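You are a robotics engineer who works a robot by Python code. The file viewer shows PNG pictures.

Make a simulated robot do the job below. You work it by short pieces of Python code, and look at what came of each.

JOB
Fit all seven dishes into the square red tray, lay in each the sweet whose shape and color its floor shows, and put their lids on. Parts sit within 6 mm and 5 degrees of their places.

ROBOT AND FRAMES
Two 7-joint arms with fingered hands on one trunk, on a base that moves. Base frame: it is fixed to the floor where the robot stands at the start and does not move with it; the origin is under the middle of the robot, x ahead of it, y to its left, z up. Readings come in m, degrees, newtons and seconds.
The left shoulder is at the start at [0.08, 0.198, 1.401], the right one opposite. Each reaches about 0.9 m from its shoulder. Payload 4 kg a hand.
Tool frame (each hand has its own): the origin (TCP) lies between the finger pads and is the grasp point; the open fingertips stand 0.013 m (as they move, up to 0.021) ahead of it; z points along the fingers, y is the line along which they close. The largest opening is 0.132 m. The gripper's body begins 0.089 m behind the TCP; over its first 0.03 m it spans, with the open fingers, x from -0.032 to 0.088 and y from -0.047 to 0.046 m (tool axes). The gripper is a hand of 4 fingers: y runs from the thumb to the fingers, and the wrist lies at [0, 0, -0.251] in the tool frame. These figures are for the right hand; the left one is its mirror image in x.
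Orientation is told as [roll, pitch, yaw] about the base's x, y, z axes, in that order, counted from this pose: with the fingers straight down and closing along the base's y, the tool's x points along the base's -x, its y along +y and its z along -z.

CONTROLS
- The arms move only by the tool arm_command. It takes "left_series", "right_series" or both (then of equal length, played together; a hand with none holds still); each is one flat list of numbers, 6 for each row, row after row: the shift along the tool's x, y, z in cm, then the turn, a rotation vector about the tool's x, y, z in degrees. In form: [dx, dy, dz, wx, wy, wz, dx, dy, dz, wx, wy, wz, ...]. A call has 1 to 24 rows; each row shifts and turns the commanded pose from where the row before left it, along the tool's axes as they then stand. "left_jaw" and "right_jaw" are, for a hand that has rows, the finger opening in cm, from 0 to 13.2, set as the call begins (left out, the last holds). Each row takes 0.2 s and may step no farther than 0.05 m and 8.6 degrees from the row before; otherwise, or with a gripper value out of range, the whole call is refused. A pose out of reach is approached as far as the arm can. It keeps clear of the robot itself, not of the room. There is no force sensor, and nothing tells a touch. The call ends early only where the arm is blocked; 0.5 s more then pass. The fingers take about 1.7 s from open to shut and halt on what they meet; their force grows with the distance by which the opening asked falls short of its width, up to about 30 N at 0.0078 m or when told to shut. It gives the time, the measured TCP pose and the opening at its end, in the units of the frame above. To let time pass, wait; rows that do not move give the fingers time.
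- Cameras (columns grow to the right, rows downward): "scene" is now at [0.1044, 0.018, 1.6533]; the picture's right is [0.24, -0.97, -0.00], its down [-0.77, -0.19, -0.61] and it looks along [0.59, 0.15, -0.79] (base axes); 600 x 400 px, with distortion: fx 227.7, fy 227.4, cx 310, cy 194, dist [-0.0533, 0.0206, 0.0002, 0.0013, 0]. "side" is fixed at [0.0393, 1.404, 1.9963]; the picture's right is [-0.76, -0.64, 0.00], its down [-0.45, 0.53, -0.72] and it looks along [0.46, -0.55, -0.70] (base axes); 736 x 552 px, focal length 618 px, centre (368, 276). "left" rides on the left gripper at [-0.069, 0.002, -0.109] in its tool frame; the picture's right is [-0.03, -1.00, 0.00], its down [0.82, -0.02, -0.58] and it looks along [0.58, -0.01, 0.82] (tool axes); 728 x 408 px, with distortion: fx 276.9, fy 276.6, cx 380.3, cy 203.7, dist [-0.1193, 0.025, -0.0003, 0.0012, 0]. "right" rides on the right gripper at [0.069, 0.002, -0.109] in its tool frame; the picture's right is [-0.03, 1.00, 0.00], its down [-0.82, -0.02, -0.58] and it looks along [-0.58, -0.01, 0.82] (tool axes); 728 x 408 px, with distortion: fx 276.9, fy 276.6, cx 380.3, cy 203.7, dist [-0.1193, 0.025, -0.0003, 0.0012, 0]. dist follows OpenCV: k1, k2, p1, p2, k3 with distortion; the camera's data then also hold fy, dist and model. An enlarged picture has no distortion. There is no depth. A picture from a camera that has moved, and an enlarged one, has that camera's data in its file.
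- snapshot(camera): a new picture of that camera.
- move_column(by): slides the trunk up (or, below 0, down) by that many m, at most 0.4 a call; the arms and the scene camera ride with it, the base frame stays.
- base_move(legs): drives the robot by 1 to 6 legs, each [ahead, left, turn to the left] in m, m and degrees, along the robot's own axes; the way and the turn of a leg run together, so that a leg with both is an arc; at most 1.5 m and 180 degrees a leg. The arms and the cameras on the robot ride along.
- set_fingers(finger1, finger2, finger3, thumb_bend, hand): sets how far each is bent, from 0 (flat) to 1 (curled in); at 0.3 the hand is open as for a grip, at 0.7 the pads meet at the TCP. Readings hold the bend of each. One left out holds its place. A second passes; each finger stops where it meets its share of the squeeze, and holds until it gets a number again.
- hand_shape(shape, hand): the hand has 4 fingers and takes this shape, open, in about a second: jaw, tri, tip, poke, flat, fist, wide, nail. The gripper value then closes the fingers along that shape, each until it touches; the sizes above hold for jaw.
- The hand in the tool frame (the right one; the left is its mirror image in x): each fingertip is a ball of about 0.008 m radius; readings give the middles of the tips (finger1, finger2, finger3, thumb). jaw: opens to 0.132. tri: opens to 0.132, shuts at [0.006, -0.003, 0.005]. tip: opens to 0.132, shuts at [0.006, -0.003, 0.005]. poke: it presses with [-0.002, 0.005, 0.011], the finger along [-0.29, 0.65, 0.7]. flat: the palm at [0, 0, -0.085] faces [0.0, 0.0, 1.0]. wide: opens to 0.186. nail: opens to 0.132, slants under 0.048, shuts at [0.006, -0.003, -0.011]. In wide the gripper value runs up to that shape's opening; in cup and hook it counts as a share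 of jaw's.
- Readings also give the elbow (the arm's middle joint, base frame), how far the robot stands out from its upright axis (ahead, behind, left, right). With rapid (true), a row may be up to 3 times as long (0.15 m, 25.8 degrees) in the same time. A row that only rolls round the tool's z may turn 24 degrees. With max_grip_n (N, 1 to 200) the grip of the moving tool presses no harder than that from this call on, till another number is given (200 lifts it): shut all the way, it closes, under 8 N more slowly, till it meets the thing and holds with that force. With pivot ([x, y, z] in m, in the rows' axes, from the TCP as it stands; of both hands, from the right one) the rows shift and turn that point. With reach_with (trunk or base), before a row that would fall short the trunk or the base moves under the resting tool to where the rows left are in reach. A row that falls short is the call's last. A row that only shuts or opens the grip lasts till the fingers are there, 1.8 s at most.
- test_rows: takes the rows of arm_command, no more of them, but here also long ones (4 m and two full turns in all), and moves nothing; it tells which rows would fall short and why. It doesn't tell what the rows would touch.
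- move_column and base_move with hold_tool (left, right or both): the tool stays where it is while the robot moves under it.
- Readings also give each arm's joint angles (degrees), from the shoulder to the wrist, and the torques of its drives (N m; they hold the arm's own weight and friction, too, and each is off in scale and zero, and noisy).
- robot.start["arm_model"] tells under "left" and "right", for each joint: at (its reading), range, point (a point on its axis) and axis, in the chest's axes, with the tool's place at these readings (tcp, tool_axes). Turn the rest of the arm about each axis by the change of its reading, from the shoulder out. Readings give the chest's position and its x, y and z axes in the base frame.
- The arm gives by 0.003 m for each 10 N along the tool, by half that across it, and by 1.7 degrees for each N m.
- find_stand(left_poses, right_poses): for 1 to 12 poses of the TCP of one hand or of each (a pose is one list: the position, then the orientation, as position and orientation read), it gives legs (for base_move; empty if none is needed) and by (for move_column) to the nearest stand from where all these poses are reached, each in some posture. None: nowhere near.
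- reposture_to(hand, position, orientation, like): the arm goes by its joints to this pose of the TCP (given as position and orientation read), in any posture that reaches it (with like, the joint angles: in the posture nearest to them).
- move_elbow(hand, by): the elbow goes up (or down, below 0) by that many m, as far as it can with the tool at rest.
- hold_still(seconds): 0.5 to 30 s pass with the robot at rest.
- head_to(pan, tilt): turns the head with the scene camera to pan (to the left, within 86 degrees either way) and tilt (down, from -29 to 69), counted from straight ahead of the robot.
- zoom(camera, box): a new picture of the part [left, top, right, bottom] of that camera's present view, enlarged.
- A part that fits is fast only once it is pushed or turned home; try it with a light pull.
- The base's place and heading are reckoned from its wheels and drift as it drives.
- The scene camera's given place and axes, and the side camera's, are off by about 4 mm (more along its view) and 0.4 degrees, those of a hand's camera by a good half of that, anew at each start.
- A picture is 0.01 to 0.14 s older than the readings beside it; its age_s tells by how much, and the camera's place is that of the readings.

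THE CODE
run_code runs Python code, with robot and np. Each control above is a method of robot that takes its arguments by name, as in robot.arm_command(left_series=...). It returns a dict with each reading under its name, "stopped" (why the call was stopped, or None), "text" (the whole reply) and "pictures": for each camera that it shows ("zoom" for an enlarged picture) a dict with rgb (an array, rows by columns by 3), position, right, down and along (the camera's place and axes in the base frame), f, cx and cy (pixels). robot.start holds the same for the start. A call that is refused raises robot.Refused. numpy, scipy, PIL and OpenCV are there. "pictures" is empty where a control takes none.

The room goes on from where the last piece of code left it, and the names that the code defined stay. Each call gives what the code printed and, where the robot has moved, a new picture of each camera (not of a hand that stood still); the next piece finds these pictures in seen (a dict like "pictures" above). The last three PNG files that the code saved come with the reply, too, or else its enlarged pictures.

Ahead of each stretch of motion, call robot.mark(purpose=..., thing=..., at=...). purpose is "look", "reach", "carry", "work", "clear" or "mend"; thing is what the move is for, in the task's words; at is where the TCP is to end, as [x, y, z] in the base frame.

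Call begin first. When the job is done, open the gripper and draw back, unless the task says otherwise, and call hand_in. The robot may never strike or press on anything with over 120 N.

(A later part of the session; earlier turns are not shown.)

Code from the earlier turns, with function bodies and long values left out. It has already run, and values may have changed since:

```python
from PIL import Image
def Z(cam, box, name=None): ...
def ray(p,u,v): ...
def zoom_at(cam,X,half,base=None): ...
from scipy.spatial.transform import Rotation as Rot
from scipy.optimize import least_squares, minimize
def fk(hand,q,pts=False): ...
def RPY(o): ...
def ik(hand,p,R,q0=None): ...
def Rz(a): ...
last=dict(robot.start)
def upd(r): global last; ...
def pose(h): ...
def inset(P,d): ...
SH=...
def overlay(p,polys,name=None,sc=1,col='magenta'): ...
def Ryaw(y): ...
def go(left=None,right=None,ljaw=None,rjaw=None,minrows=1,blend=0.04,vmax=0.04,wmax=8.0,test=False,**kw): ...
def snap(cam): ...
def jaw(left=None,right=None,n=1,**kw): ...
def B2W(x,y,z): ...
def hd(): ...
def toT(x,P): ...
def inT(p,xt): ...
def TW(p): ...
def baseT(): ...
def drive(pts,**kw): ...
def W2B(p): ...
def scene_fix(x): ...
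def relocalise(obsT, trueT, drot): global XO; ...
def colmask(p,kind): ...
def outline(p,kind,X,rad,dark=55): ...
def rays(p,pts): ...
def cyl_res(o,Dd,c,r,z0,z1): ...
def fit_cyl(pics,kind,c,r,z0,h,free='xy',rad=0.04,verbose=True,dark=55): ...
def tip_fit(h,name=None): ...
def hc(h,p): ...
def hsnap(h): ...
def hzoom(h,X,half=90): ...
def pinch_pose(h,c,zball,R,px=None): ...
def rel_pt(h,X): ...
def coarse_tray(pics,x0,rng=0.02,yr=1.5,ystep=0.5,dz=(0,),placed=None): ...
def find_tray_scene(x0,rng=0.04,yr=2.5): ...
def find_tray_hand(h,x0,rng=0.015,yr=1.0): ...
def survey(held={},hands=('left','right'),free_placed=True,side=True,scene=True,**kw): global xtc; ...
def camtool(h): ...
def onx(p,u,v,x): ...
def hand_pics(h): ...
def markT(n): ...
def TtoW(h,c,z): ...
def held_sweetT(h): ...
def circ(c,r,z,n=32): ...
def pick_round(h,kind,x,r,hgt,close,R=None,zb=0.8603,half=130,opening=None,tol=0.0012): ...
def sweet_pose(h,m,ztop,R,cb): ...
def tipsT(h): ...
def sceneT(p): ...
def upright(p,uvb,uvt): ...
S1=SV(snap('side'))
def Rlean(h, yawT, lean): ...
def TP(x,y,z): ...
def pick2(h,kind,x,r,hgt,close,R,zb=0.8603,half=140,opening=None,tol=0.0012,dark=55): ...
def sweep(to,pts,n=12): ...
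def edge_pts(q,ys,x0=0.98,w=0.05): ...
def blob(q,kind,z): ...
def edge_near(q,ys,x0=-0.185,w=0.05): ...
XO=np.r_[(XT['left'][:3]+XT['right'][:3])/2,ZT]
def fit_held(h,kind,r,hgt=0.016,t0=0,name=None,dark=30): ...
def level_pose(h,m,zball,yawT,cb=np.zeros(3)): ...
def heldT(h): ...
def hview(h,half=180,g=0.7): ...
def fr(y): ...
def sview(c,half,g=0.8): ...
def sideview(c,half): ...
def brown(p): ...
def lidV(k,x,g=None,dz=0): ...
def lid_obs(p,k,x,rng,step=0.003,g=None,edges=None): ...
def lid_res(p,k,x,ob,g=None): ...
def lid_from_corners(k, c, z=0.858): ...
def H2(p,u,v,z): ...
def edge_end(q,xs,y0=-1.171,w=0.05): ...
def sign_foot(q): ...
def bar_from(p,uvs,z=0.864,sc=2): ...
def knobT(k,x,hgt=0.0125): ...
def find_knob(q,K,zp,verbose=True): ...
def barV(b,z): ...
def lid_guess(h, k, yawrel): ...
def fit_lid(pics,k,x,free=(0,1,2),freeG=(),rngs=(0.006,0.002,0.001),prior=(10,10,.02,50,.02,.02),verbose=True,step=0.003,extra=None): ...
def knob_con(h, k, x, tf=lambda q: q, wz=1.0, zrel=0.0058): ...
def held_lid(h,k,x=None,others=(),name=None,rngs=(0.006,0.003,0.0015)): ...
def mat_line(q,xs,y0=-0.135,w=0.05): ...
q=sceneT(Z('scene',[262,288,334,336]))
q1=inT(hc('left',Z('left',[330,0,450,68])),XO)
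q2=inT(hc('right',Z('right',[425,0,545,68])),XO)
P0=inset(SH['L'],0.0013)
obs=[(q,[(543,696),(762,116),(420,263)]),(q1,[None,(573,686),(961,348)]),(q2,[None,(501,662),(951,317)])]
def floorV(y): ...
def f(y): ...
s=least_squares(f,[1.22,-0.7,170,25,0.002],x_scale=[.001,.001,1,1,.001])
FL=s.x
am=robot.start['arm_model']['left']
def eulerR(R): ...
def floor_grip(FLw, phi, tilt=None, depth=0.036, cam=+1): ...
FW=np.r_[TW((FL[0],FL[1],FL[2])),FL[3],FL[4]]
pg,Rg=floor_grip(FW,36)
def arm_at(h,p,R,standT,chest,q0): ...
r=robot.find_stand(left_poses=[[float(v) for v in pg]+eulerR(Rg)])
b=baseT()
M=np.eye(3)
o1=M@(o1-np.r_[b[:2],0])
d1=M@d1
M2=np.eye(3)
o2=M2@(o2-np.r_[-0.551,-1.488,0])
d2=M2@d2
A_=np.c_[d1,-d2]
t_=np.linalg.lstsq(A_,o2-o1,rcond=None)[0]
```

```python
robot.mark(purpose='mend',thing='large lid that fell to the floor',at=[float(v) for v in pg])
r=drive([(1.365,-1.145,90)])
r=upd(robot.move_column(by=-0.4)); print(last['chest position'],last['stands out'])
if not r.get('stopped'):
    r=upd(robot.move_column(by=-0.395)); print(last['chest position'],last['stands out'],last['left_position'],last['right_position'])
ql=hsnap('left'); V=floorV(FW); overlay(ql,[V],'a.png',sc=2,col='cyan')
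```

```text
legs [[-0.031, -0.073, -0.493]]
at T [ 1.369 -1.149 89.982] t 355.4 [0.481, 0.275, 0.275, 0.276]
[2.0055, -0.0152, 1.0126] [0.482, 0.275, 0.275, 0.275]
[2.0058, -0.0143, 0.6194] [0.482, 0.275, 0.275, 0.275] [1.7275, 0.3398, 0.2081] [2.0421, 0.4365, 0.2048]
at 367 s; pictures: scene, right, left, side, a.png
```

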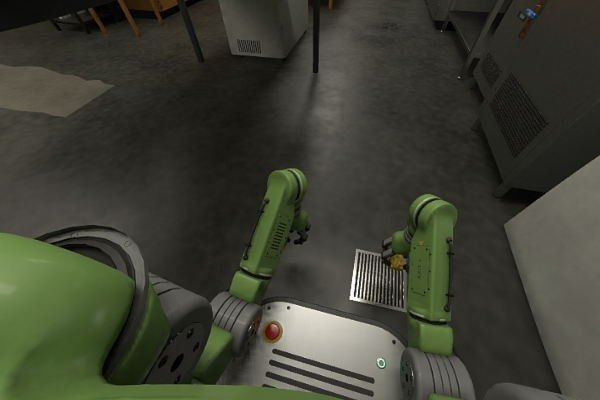

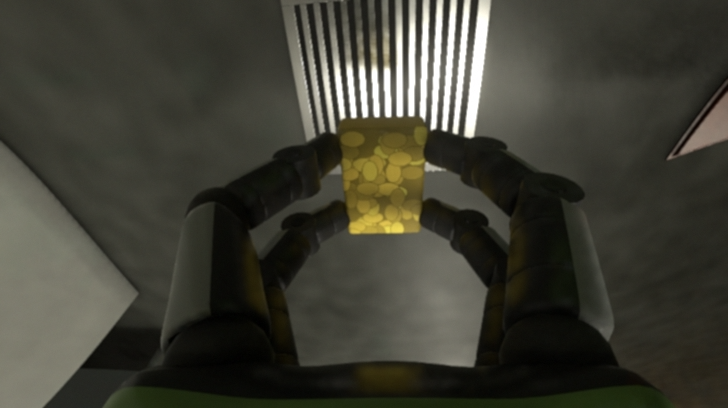

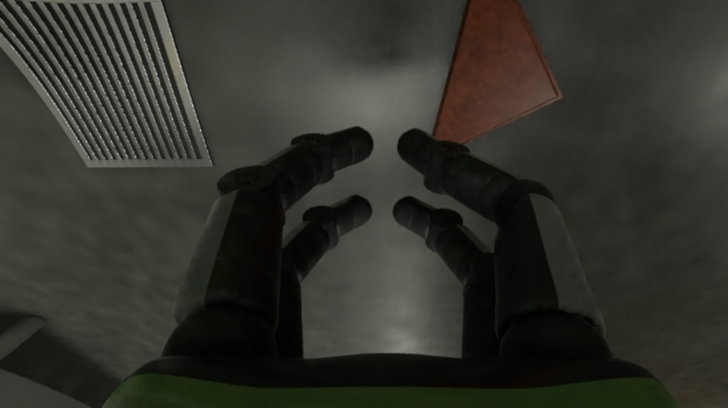

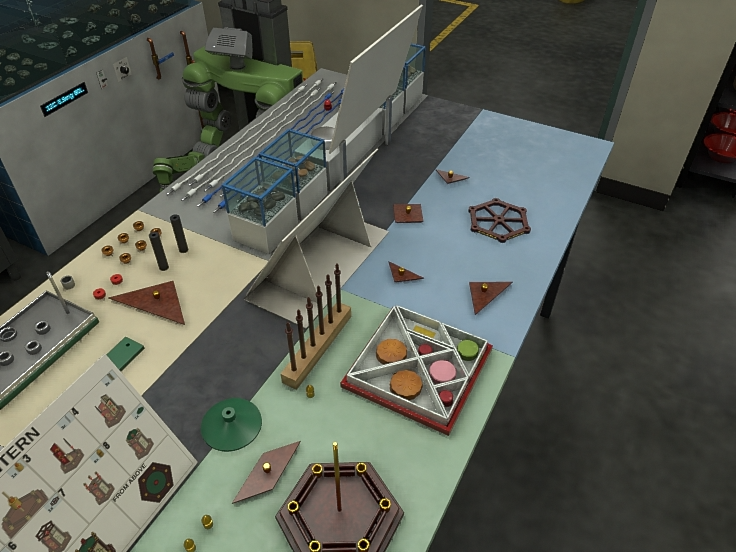

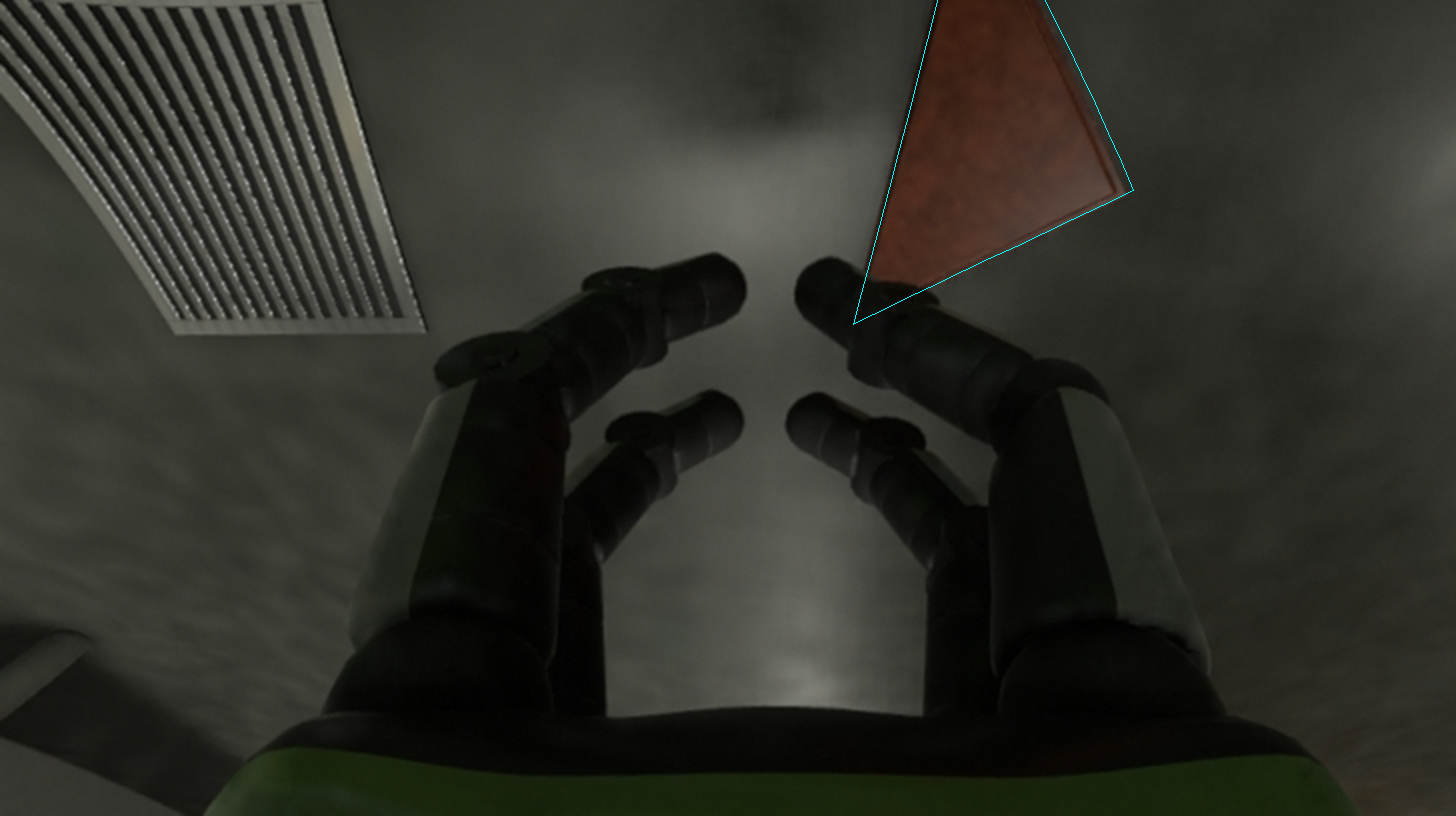

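```python
pg,Rg=floor_grip(FW,36); pre=floor_grip(FW,36,depth=-0.022)
mid=(pre[0]+[0,0,0.055]-0.01*Rg[:,2],floor_grip(FW,48)[1])
W=[mid,pre+(0.025,)]
t=go(left=W+[(pg,Rg,0.02)],test=True,blend=0.02)
if 'fall short' not in t['text']:
    go(left=W,ljaw=2.8,blend=0.02)
    q=hsnap('left'); q['rgb']=(255*(q['rgb']/255.)**0.6).astype(np.uint8); overlay(q,[floorV(FW)],'a.png',sc=2,col='cyan')
    print(last['left_fingertips'],last['chest position'])
```

```text
13 rows; every row is in reach
left fingertips at the last pose, as now bent (base frame): [[1.609, 0.263, 0.046], [1.601, 0.298, 0.047], [1.586, 0.296, 0.026], [1.594, 0.26, 0.025]]
left 11 rows; at [1.543  0.2663 0.0651] [53.9, -0.1, -79.0] err mm [ 1.5 -2.8 -1.5] deg [-0.12  0.08  0.32] gap 0.0258 q [46, 46, -1, 13, 164, 129, -14]
[[-0.0179, 0.0222, 0.0057], [0.0181, 0.0214, 0.0064], [0.0182, -0.0218, 0.0048], [-0.0191, -0.0214, 0.0063]] [2.0038, -0.0142, 0.6171]
at 370 s; pictures: scene, left, side, a.png
```

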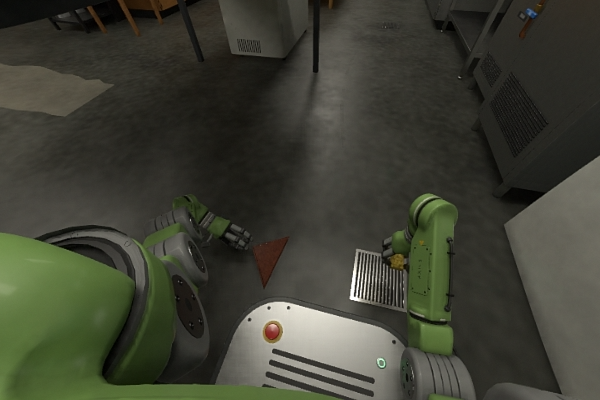

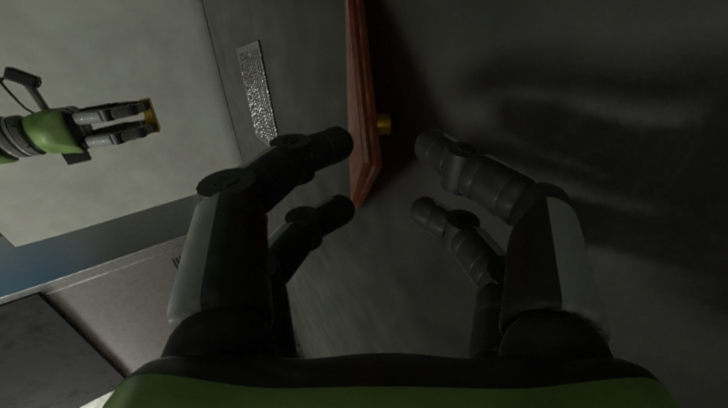

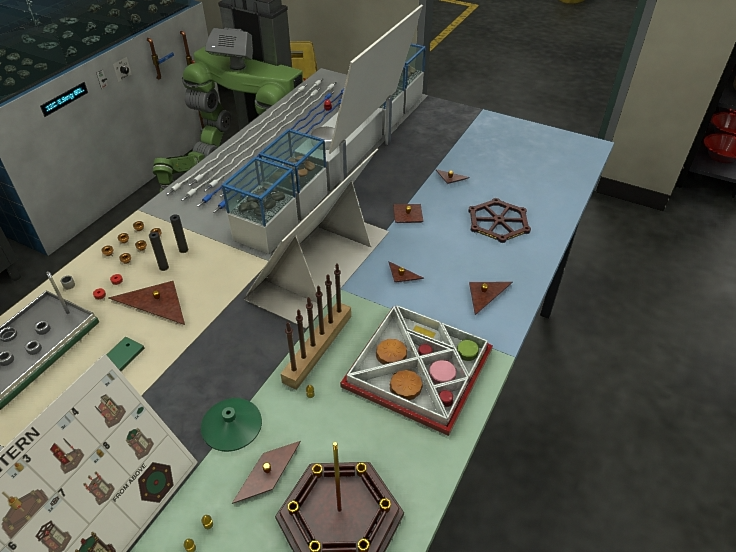

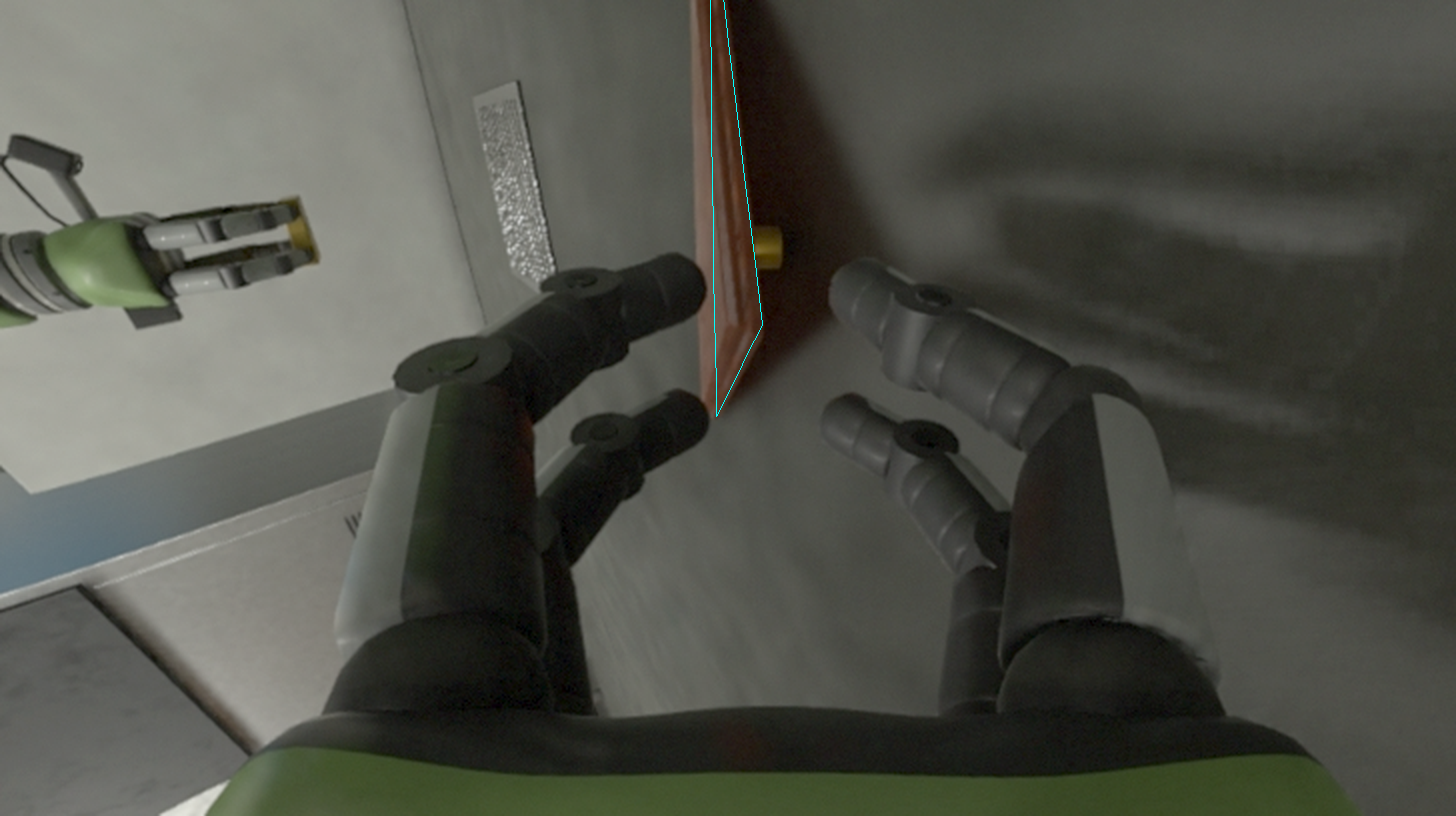

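```python
r=go(left=[(pg,Rg,0.018)])
q=hzoom('left',pose('left')[0],200); q['rgb']=(255*(q['rgb']/255.)**0.6).astype(np.uint8); overlay(q,[floorV(FW)],'a.png',sc=2,col='cyan')
snap('scene'); q=zoom_at('scene',pose('left')[0],50); q['rgb']=(255*(q['rgb']/255.)**0.6).astype(np.uint8); Image.fromarray(q['rgb']).resize((1200,792)).save('b.png')
```

```text
left 5 rows; at [1.5912 0.2793 0.0407] [54.3, 0.0, -79.5] err mm [-1.8  0.5 -1. ] deg [ 0.06 -0.29 -0.18] gap 0.0258 q [42, 31, 2, 31, 163, 137, -13]
at 372 s; pictures: scene, left, side, a.png, b.png
```

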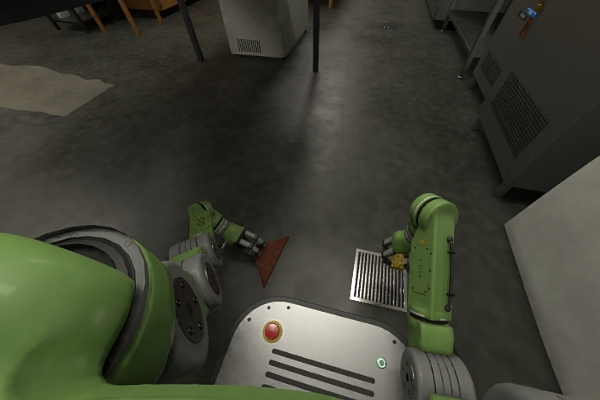

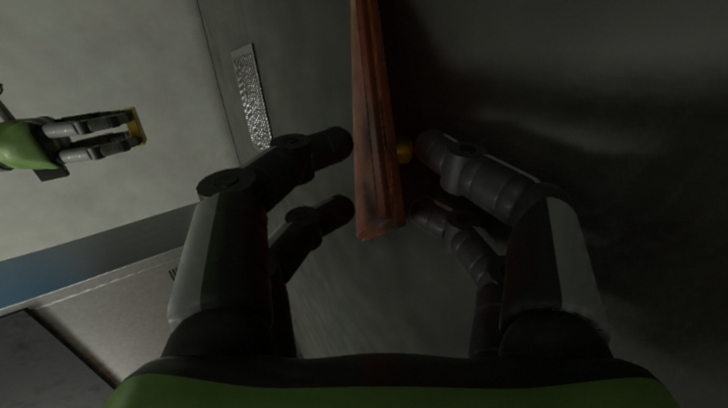

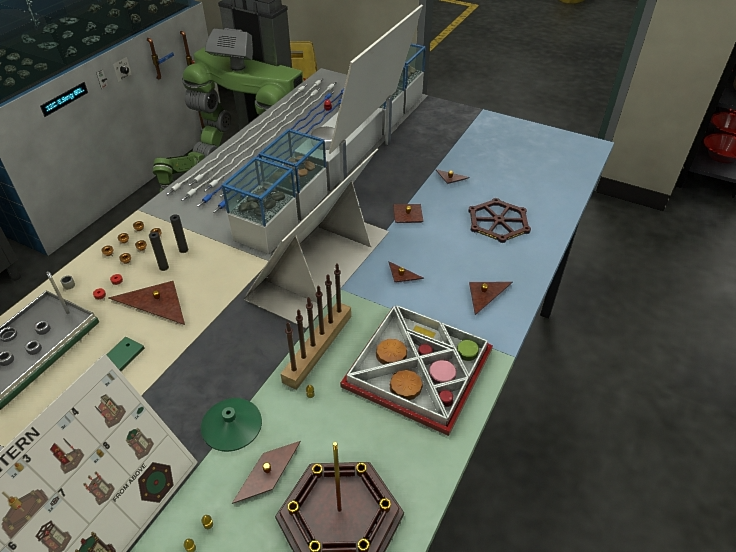

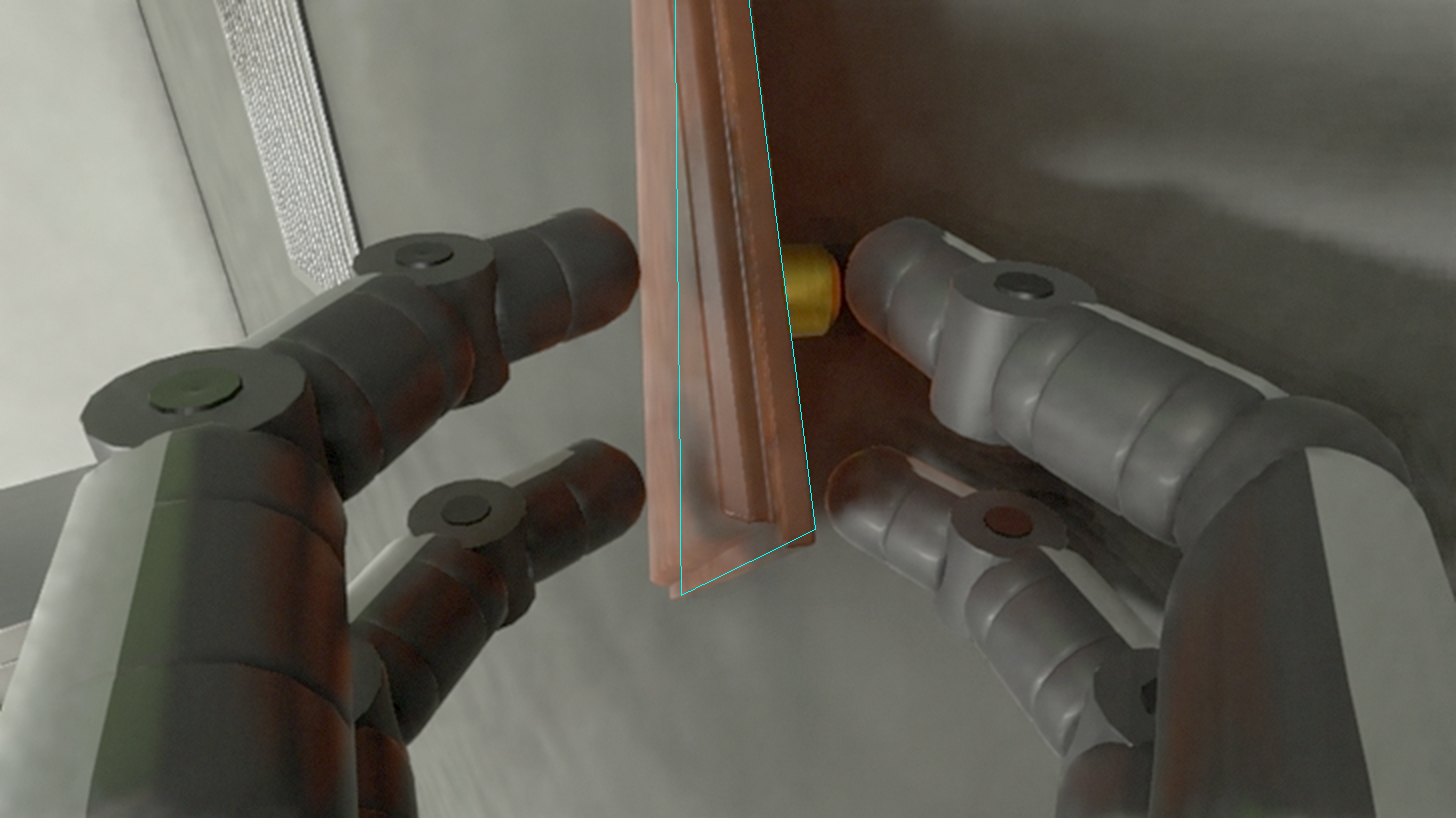

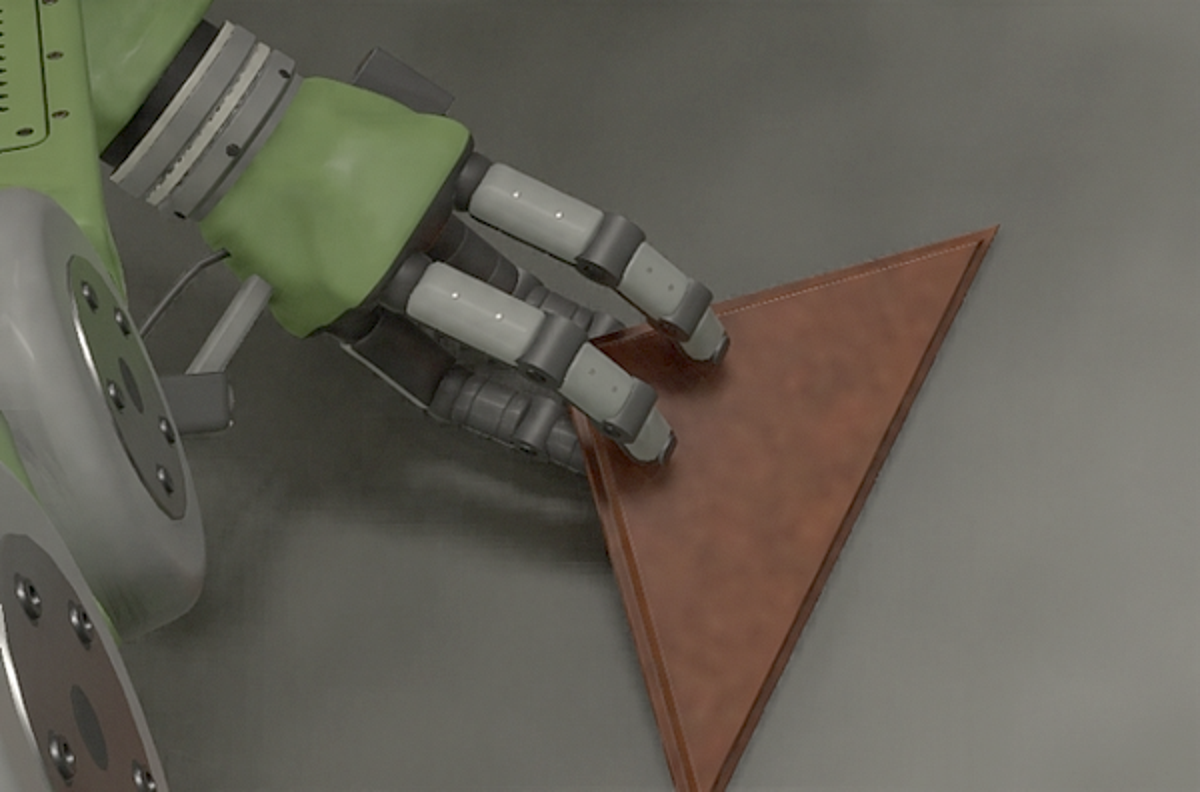

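```python
jaw(left=0.0,n=1)
FW2=FW.copy(); FW2[2]=FW[2]
up=lambda pr,dz:(pr[0]+[0,0,dz],pr[1])
W=[up(floor_grip(FW2,48,42),0.004)+(0.02,),up(floor_grip(FW2,68,66),0.03)+(0.025,),(B2W(0.43,0.18,0.21),Ryaw(hd()+180),0.03)]
t=go(left=W,test=True,blend=0.015,wmax=6)
if 'fall short' not in t['text']:
    go(left=W,blend=0.015,wmax=6)
    print(last['left_fingertips'],last['left_bend'])
    G0=hzoom('left',pose('left')[0],200); q=dict(G0); q['rgb']=(255*(q['rgb']/255.)**0.6).astype(np.uint8); Image.fromarray(q['rgb']).save('a.png')
    q=hzoom('right',pose('left')[0]-[0,0,0.03],110); q['rgb']=(255*(q['rgb']/255.)**0.6).astype(np.uint8); Image.fromarray(q['rgb']).save('b.png')
```

```text
left gap 0.0034 bend [0.68, 0.68, 0.69, 0.69] tips [[-18.3, 10.4, 5.4], [18.2, 11.1, 5.2], [18.1, -8.9, 6.2], [-17.8, -8.7, 5.0]] [1.5912, 0.2807, 0.0408] [54.4, 0.1, -79.6]
12 rows; every row is in reach
left fingertips at the last pose, as now bent (base frame): [[1.721, 0.33, 0.204], [1.71, 0.365, 0.204], [1.691, 0.359, 0.204], [1.702, 0.324, 0.204]]
left 12 rows; at [1.705  0.3445 0.2076] [-0.2, 0.1, -72.4] err mm [ 1.1  0.9 -2.4] deg [0.04 0.22 0.19] gap 0.0044 q [-3, -21, 56, 83, 105, 165, 18]
[[-0.0183, 0.0104, 0.0054], [0.0182, 0.0111, 0.0052], [0.0184, -0.0085, 0.0039], [-0.0186, -0.0081, 0.0035]] [0.69, 0.69, 0.7, 0.69]
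at 377 s; pictures: scene, left, side, a.png, b.png
```

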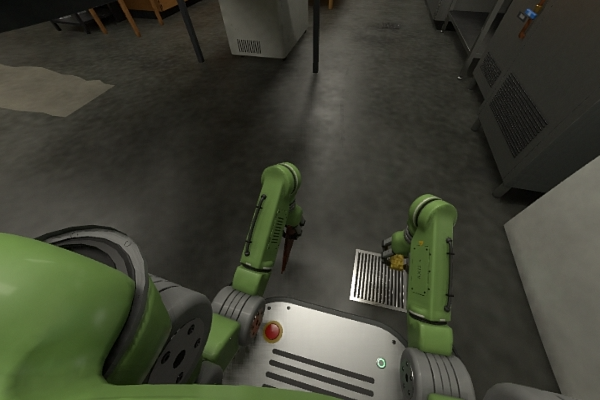

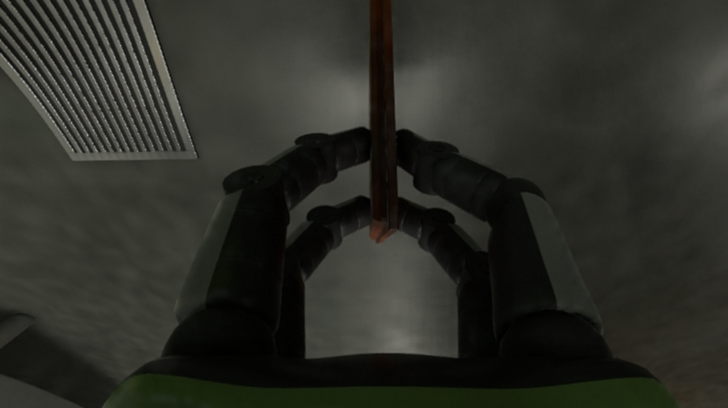

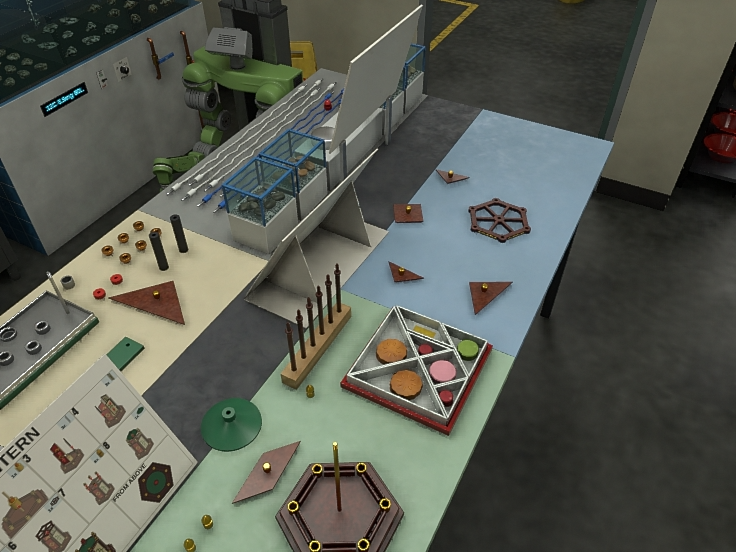

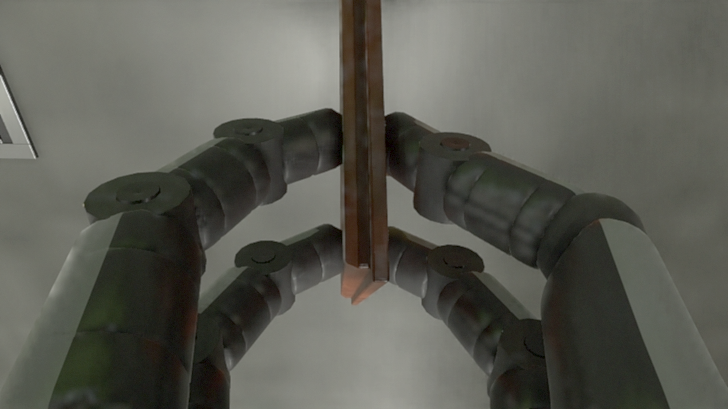

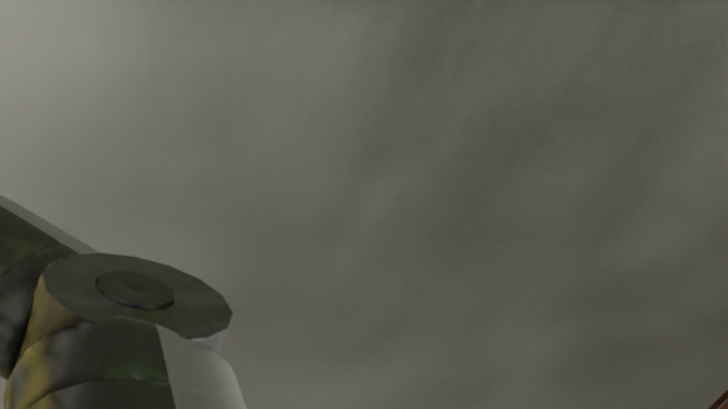

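```python
def grip_pic(h,box): snap(h); return hc(h,Z(h,box))
BOX=[320,190,450,263]
g0=grip_pic('left',BOX)
r=upd(robot.move_column(by=0.39)); print(last['chest position'],last['left_position'],last['time_s'],last['left_fingertips'])
g1=grip_pic('left',BOX)
def side_by_side(ps,name,g=0.6):
    Image.fromarray(np.concatenate([(255*(p['rgb']/255.)**g).astype(np.uint8) for p in ps],1)).save(name)
side_by_side([g0,g1],'a.png')
```

```text
[2.0052, -0.0137, 1.0051] [1.7063, 0.3447, 0.5965] 382.7 [[-0.0183, 0.0104, 0.0054], [0.0178, 0.0098, 0.0044], [0.0184, -0.0085, 0.0039], [-0.0186, -0.0081, 0.0035]]
at 383 s; pictures: scene, right, left, side, a.png
```

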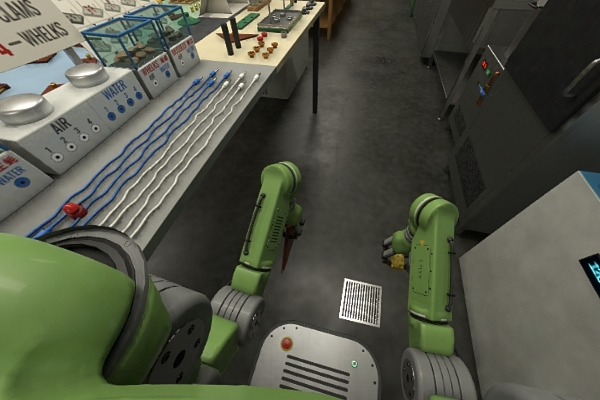

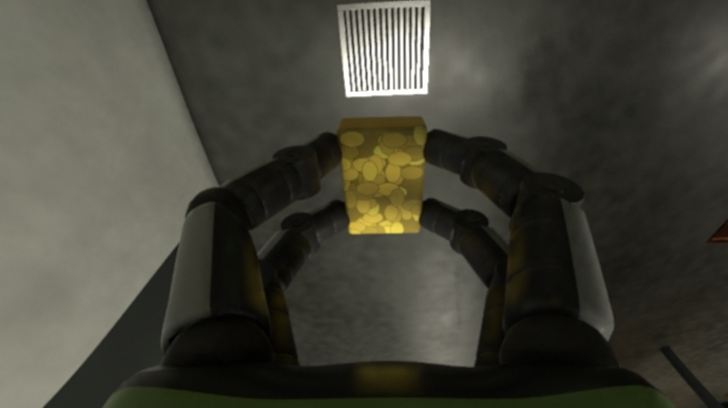

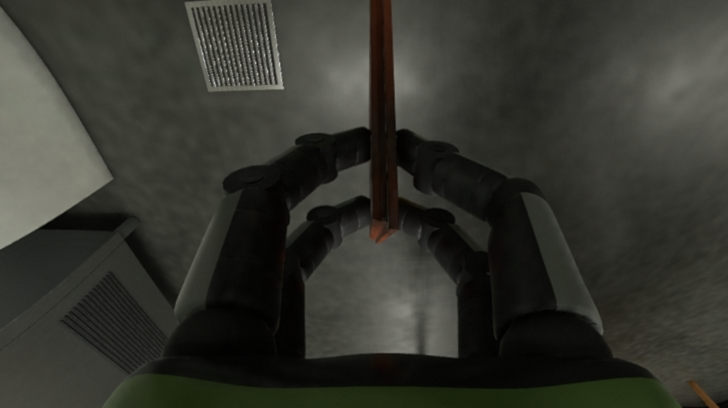

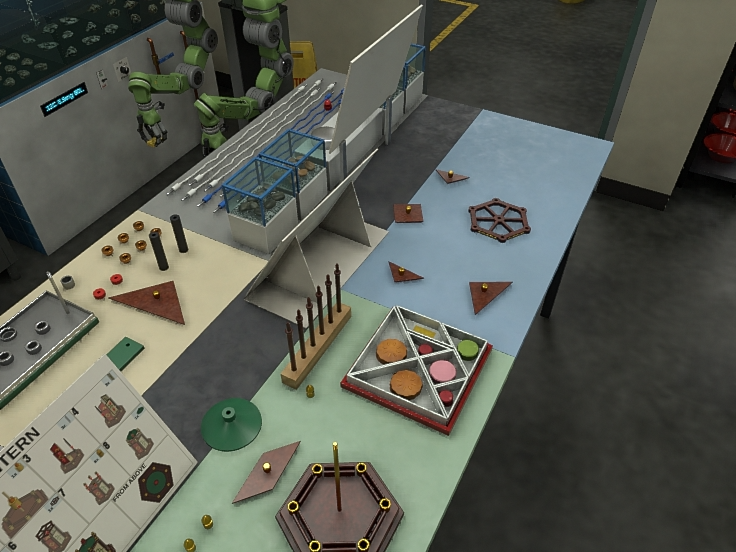

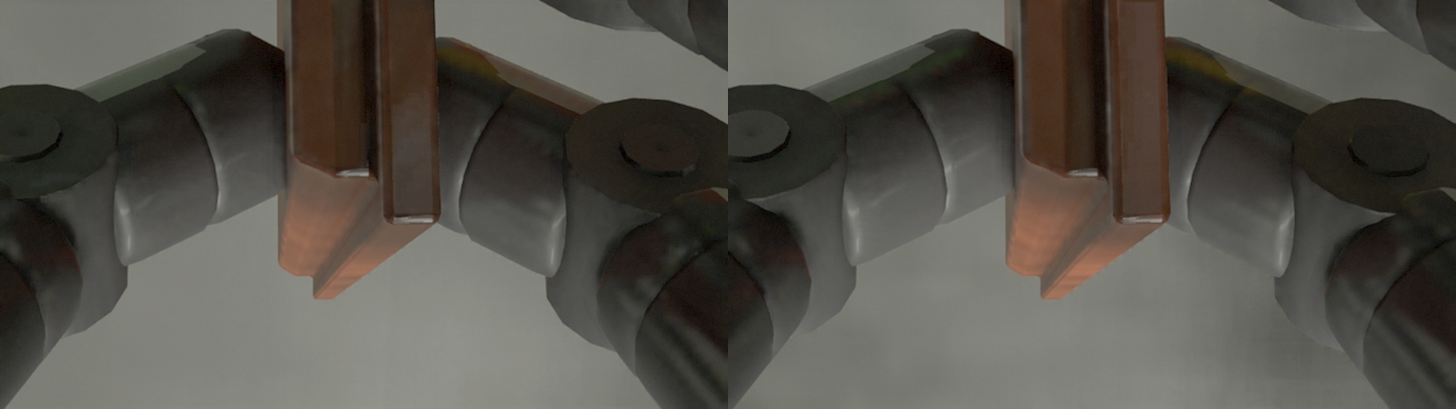

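```python
robot.mark(purpose='carry',thing='yellow sweet and large lid to the near side',at=[float(v) for v in TP(-0.2,-0.9,0.97)])
r=upd(robot.move_column(by=0.397)); print(last['chest position'],last['left_position'],last['right_position'])
q=sceneT(snap('scene')); E=edge_pts(q,[-0.1,0,0.1,0.2,0.3,0.4,0.6,0.8]); Mln=mat_line(q,[0.75,0.8,0.85,0.9]); print(E.round(3),Mln.round(3))
g2=grip_pic('left',BOX); side_by_side([g0,g2],'a.png')
c=np.polyfit(E[:,1],E[:,0],1); ym=np.median(Mln[:,1])
relocalise((np.polyval(c,ym),ym),(0.975,-0.135),np.degrees(-c[0]))
print(sweep((0.925,-1.484,0),[(0,0),(0.275,-0.22),(-0.275,-0.22),(0.275,0.22),(-0.275,0.22)],8).round(2))
```

```text
[2.0048, -0.0143, 1.3994] [1.7059, 0.345, 0.9959] [2.0408, 0.4379, 0.9896]
[[  0.971  -0.1   -10.697]
 [  0.97    0.    -10.948]
 [  0.967   0.1   -10.225]
 [  0.967   0.2    -9.033]
 [  0.964   0.3    -9.053]
 [  0.965   0.4    -8.402]
 [  0.961   0.6    -8.742]
 [  0.962   0.8    -7.92 ]] [[ 0.75  -0.132  3.136]
 [ 0.8   -0.129  2.65 ]
 [ 0.85  -0.126  2.682]
 [ 0.9   -0.132  3.228]]
XO [ 0.3566  0.664  18.0372  0.8505] base [ 1.357 -1.155 89.372]
[[ 1.36 -1.16  1.58 -0.88  1.57 -1.43  1.14 -0.88  1.13 -1.43]
 [ 1.34 -1.24  1.61 -1.02  1.49 -1.56  1.19 -0.92  1.06 -1.46]
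 [ 1.3  -1.31  1.62 -1.16  1.37 -1.66  1.22 -0.97  0.98 -1.46]
 [ 1.24 -1.38  1.59 -1.3   1.24 -1.73  1.24 -1.03  0.9  -1.46]
 [ 1.17 -1.43  1.53 -1.43  1.09 -1.78  1.25 -1.09  0.82 -1.43]
 [ 1.09 -1.47  1.44 -1.55  0.94 -1.79  1.25 -1.15  0.75 -1.39]
 [ 1.01 -1.49  1.33 -1.64  0.79 -1.76  1.23 -1.21  0.69 -1.33]
 [ 0.92 -1.48  1.2  -1.7   0.65 -1.7   1.2  -1.26  0.65 -1.26]]
at 388 s; pictures: scene, right, left, side, a.png
```

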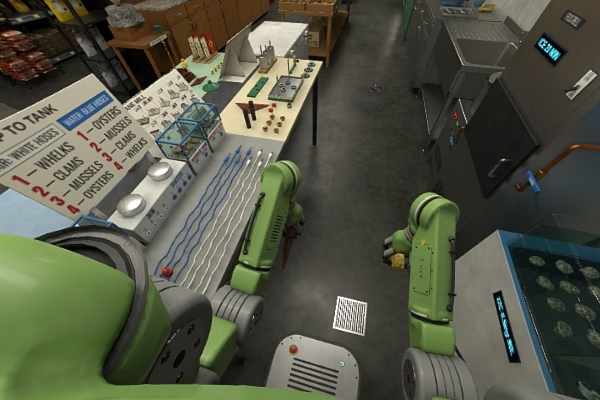

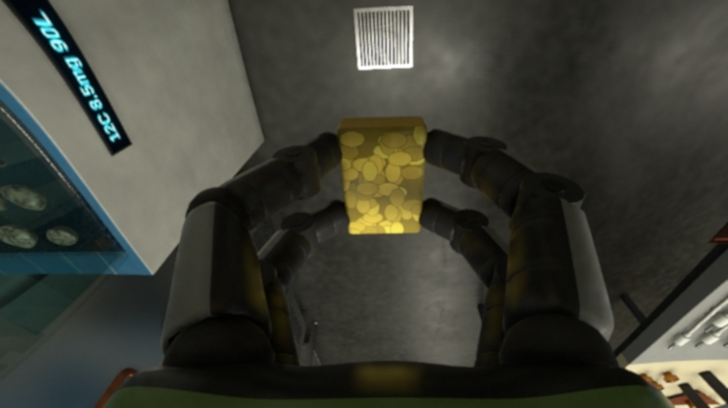

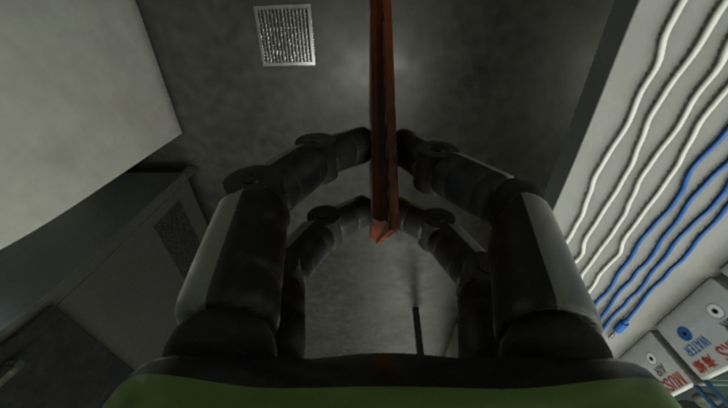

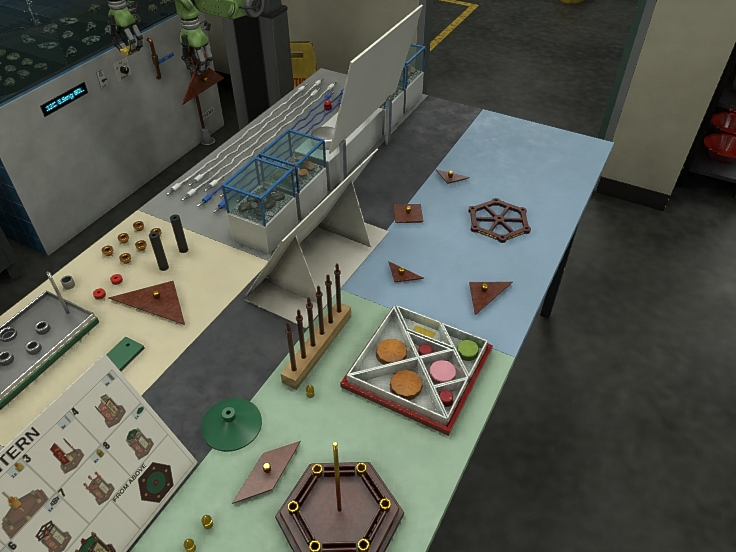

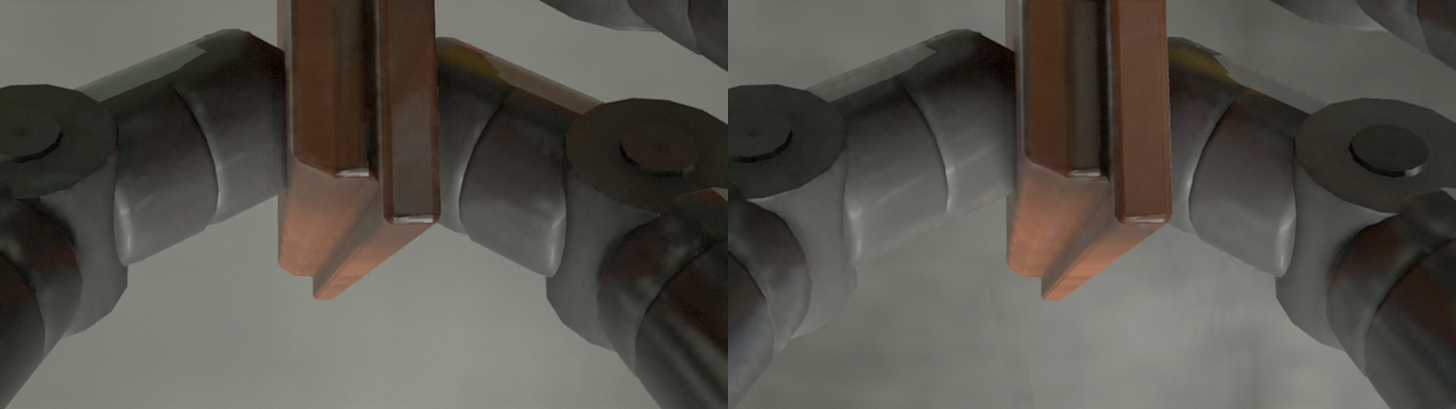

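```python
r=drive([(1.28,-1.135,90)])
r=drive([(0.925,-1.484,0)])
ql=inT(hsnap('left'),XO); q=sceneT(snap('scene')); f=sign_foot(q); print(f)
g2=grip_pic('left',BOX); side_by_side([g0,g2],'a.png')
```

```text
legs [[0.02, 0.077, 0.628]]
at T [ 1.277 -1.132 90.01 ] t 389.9 [0.493, 0.275, 0.275, 0.275]
legs [[-0.553, -0.0, -90.01]]
at T [ 0.938 -1.489  1.383] t 394.7 [0.491, 0.275, 0.275, 0.275]
[ 4.4437 -4.2479  0.    ]
at 395 s; pictures: scene, right, left, side, a.png
```

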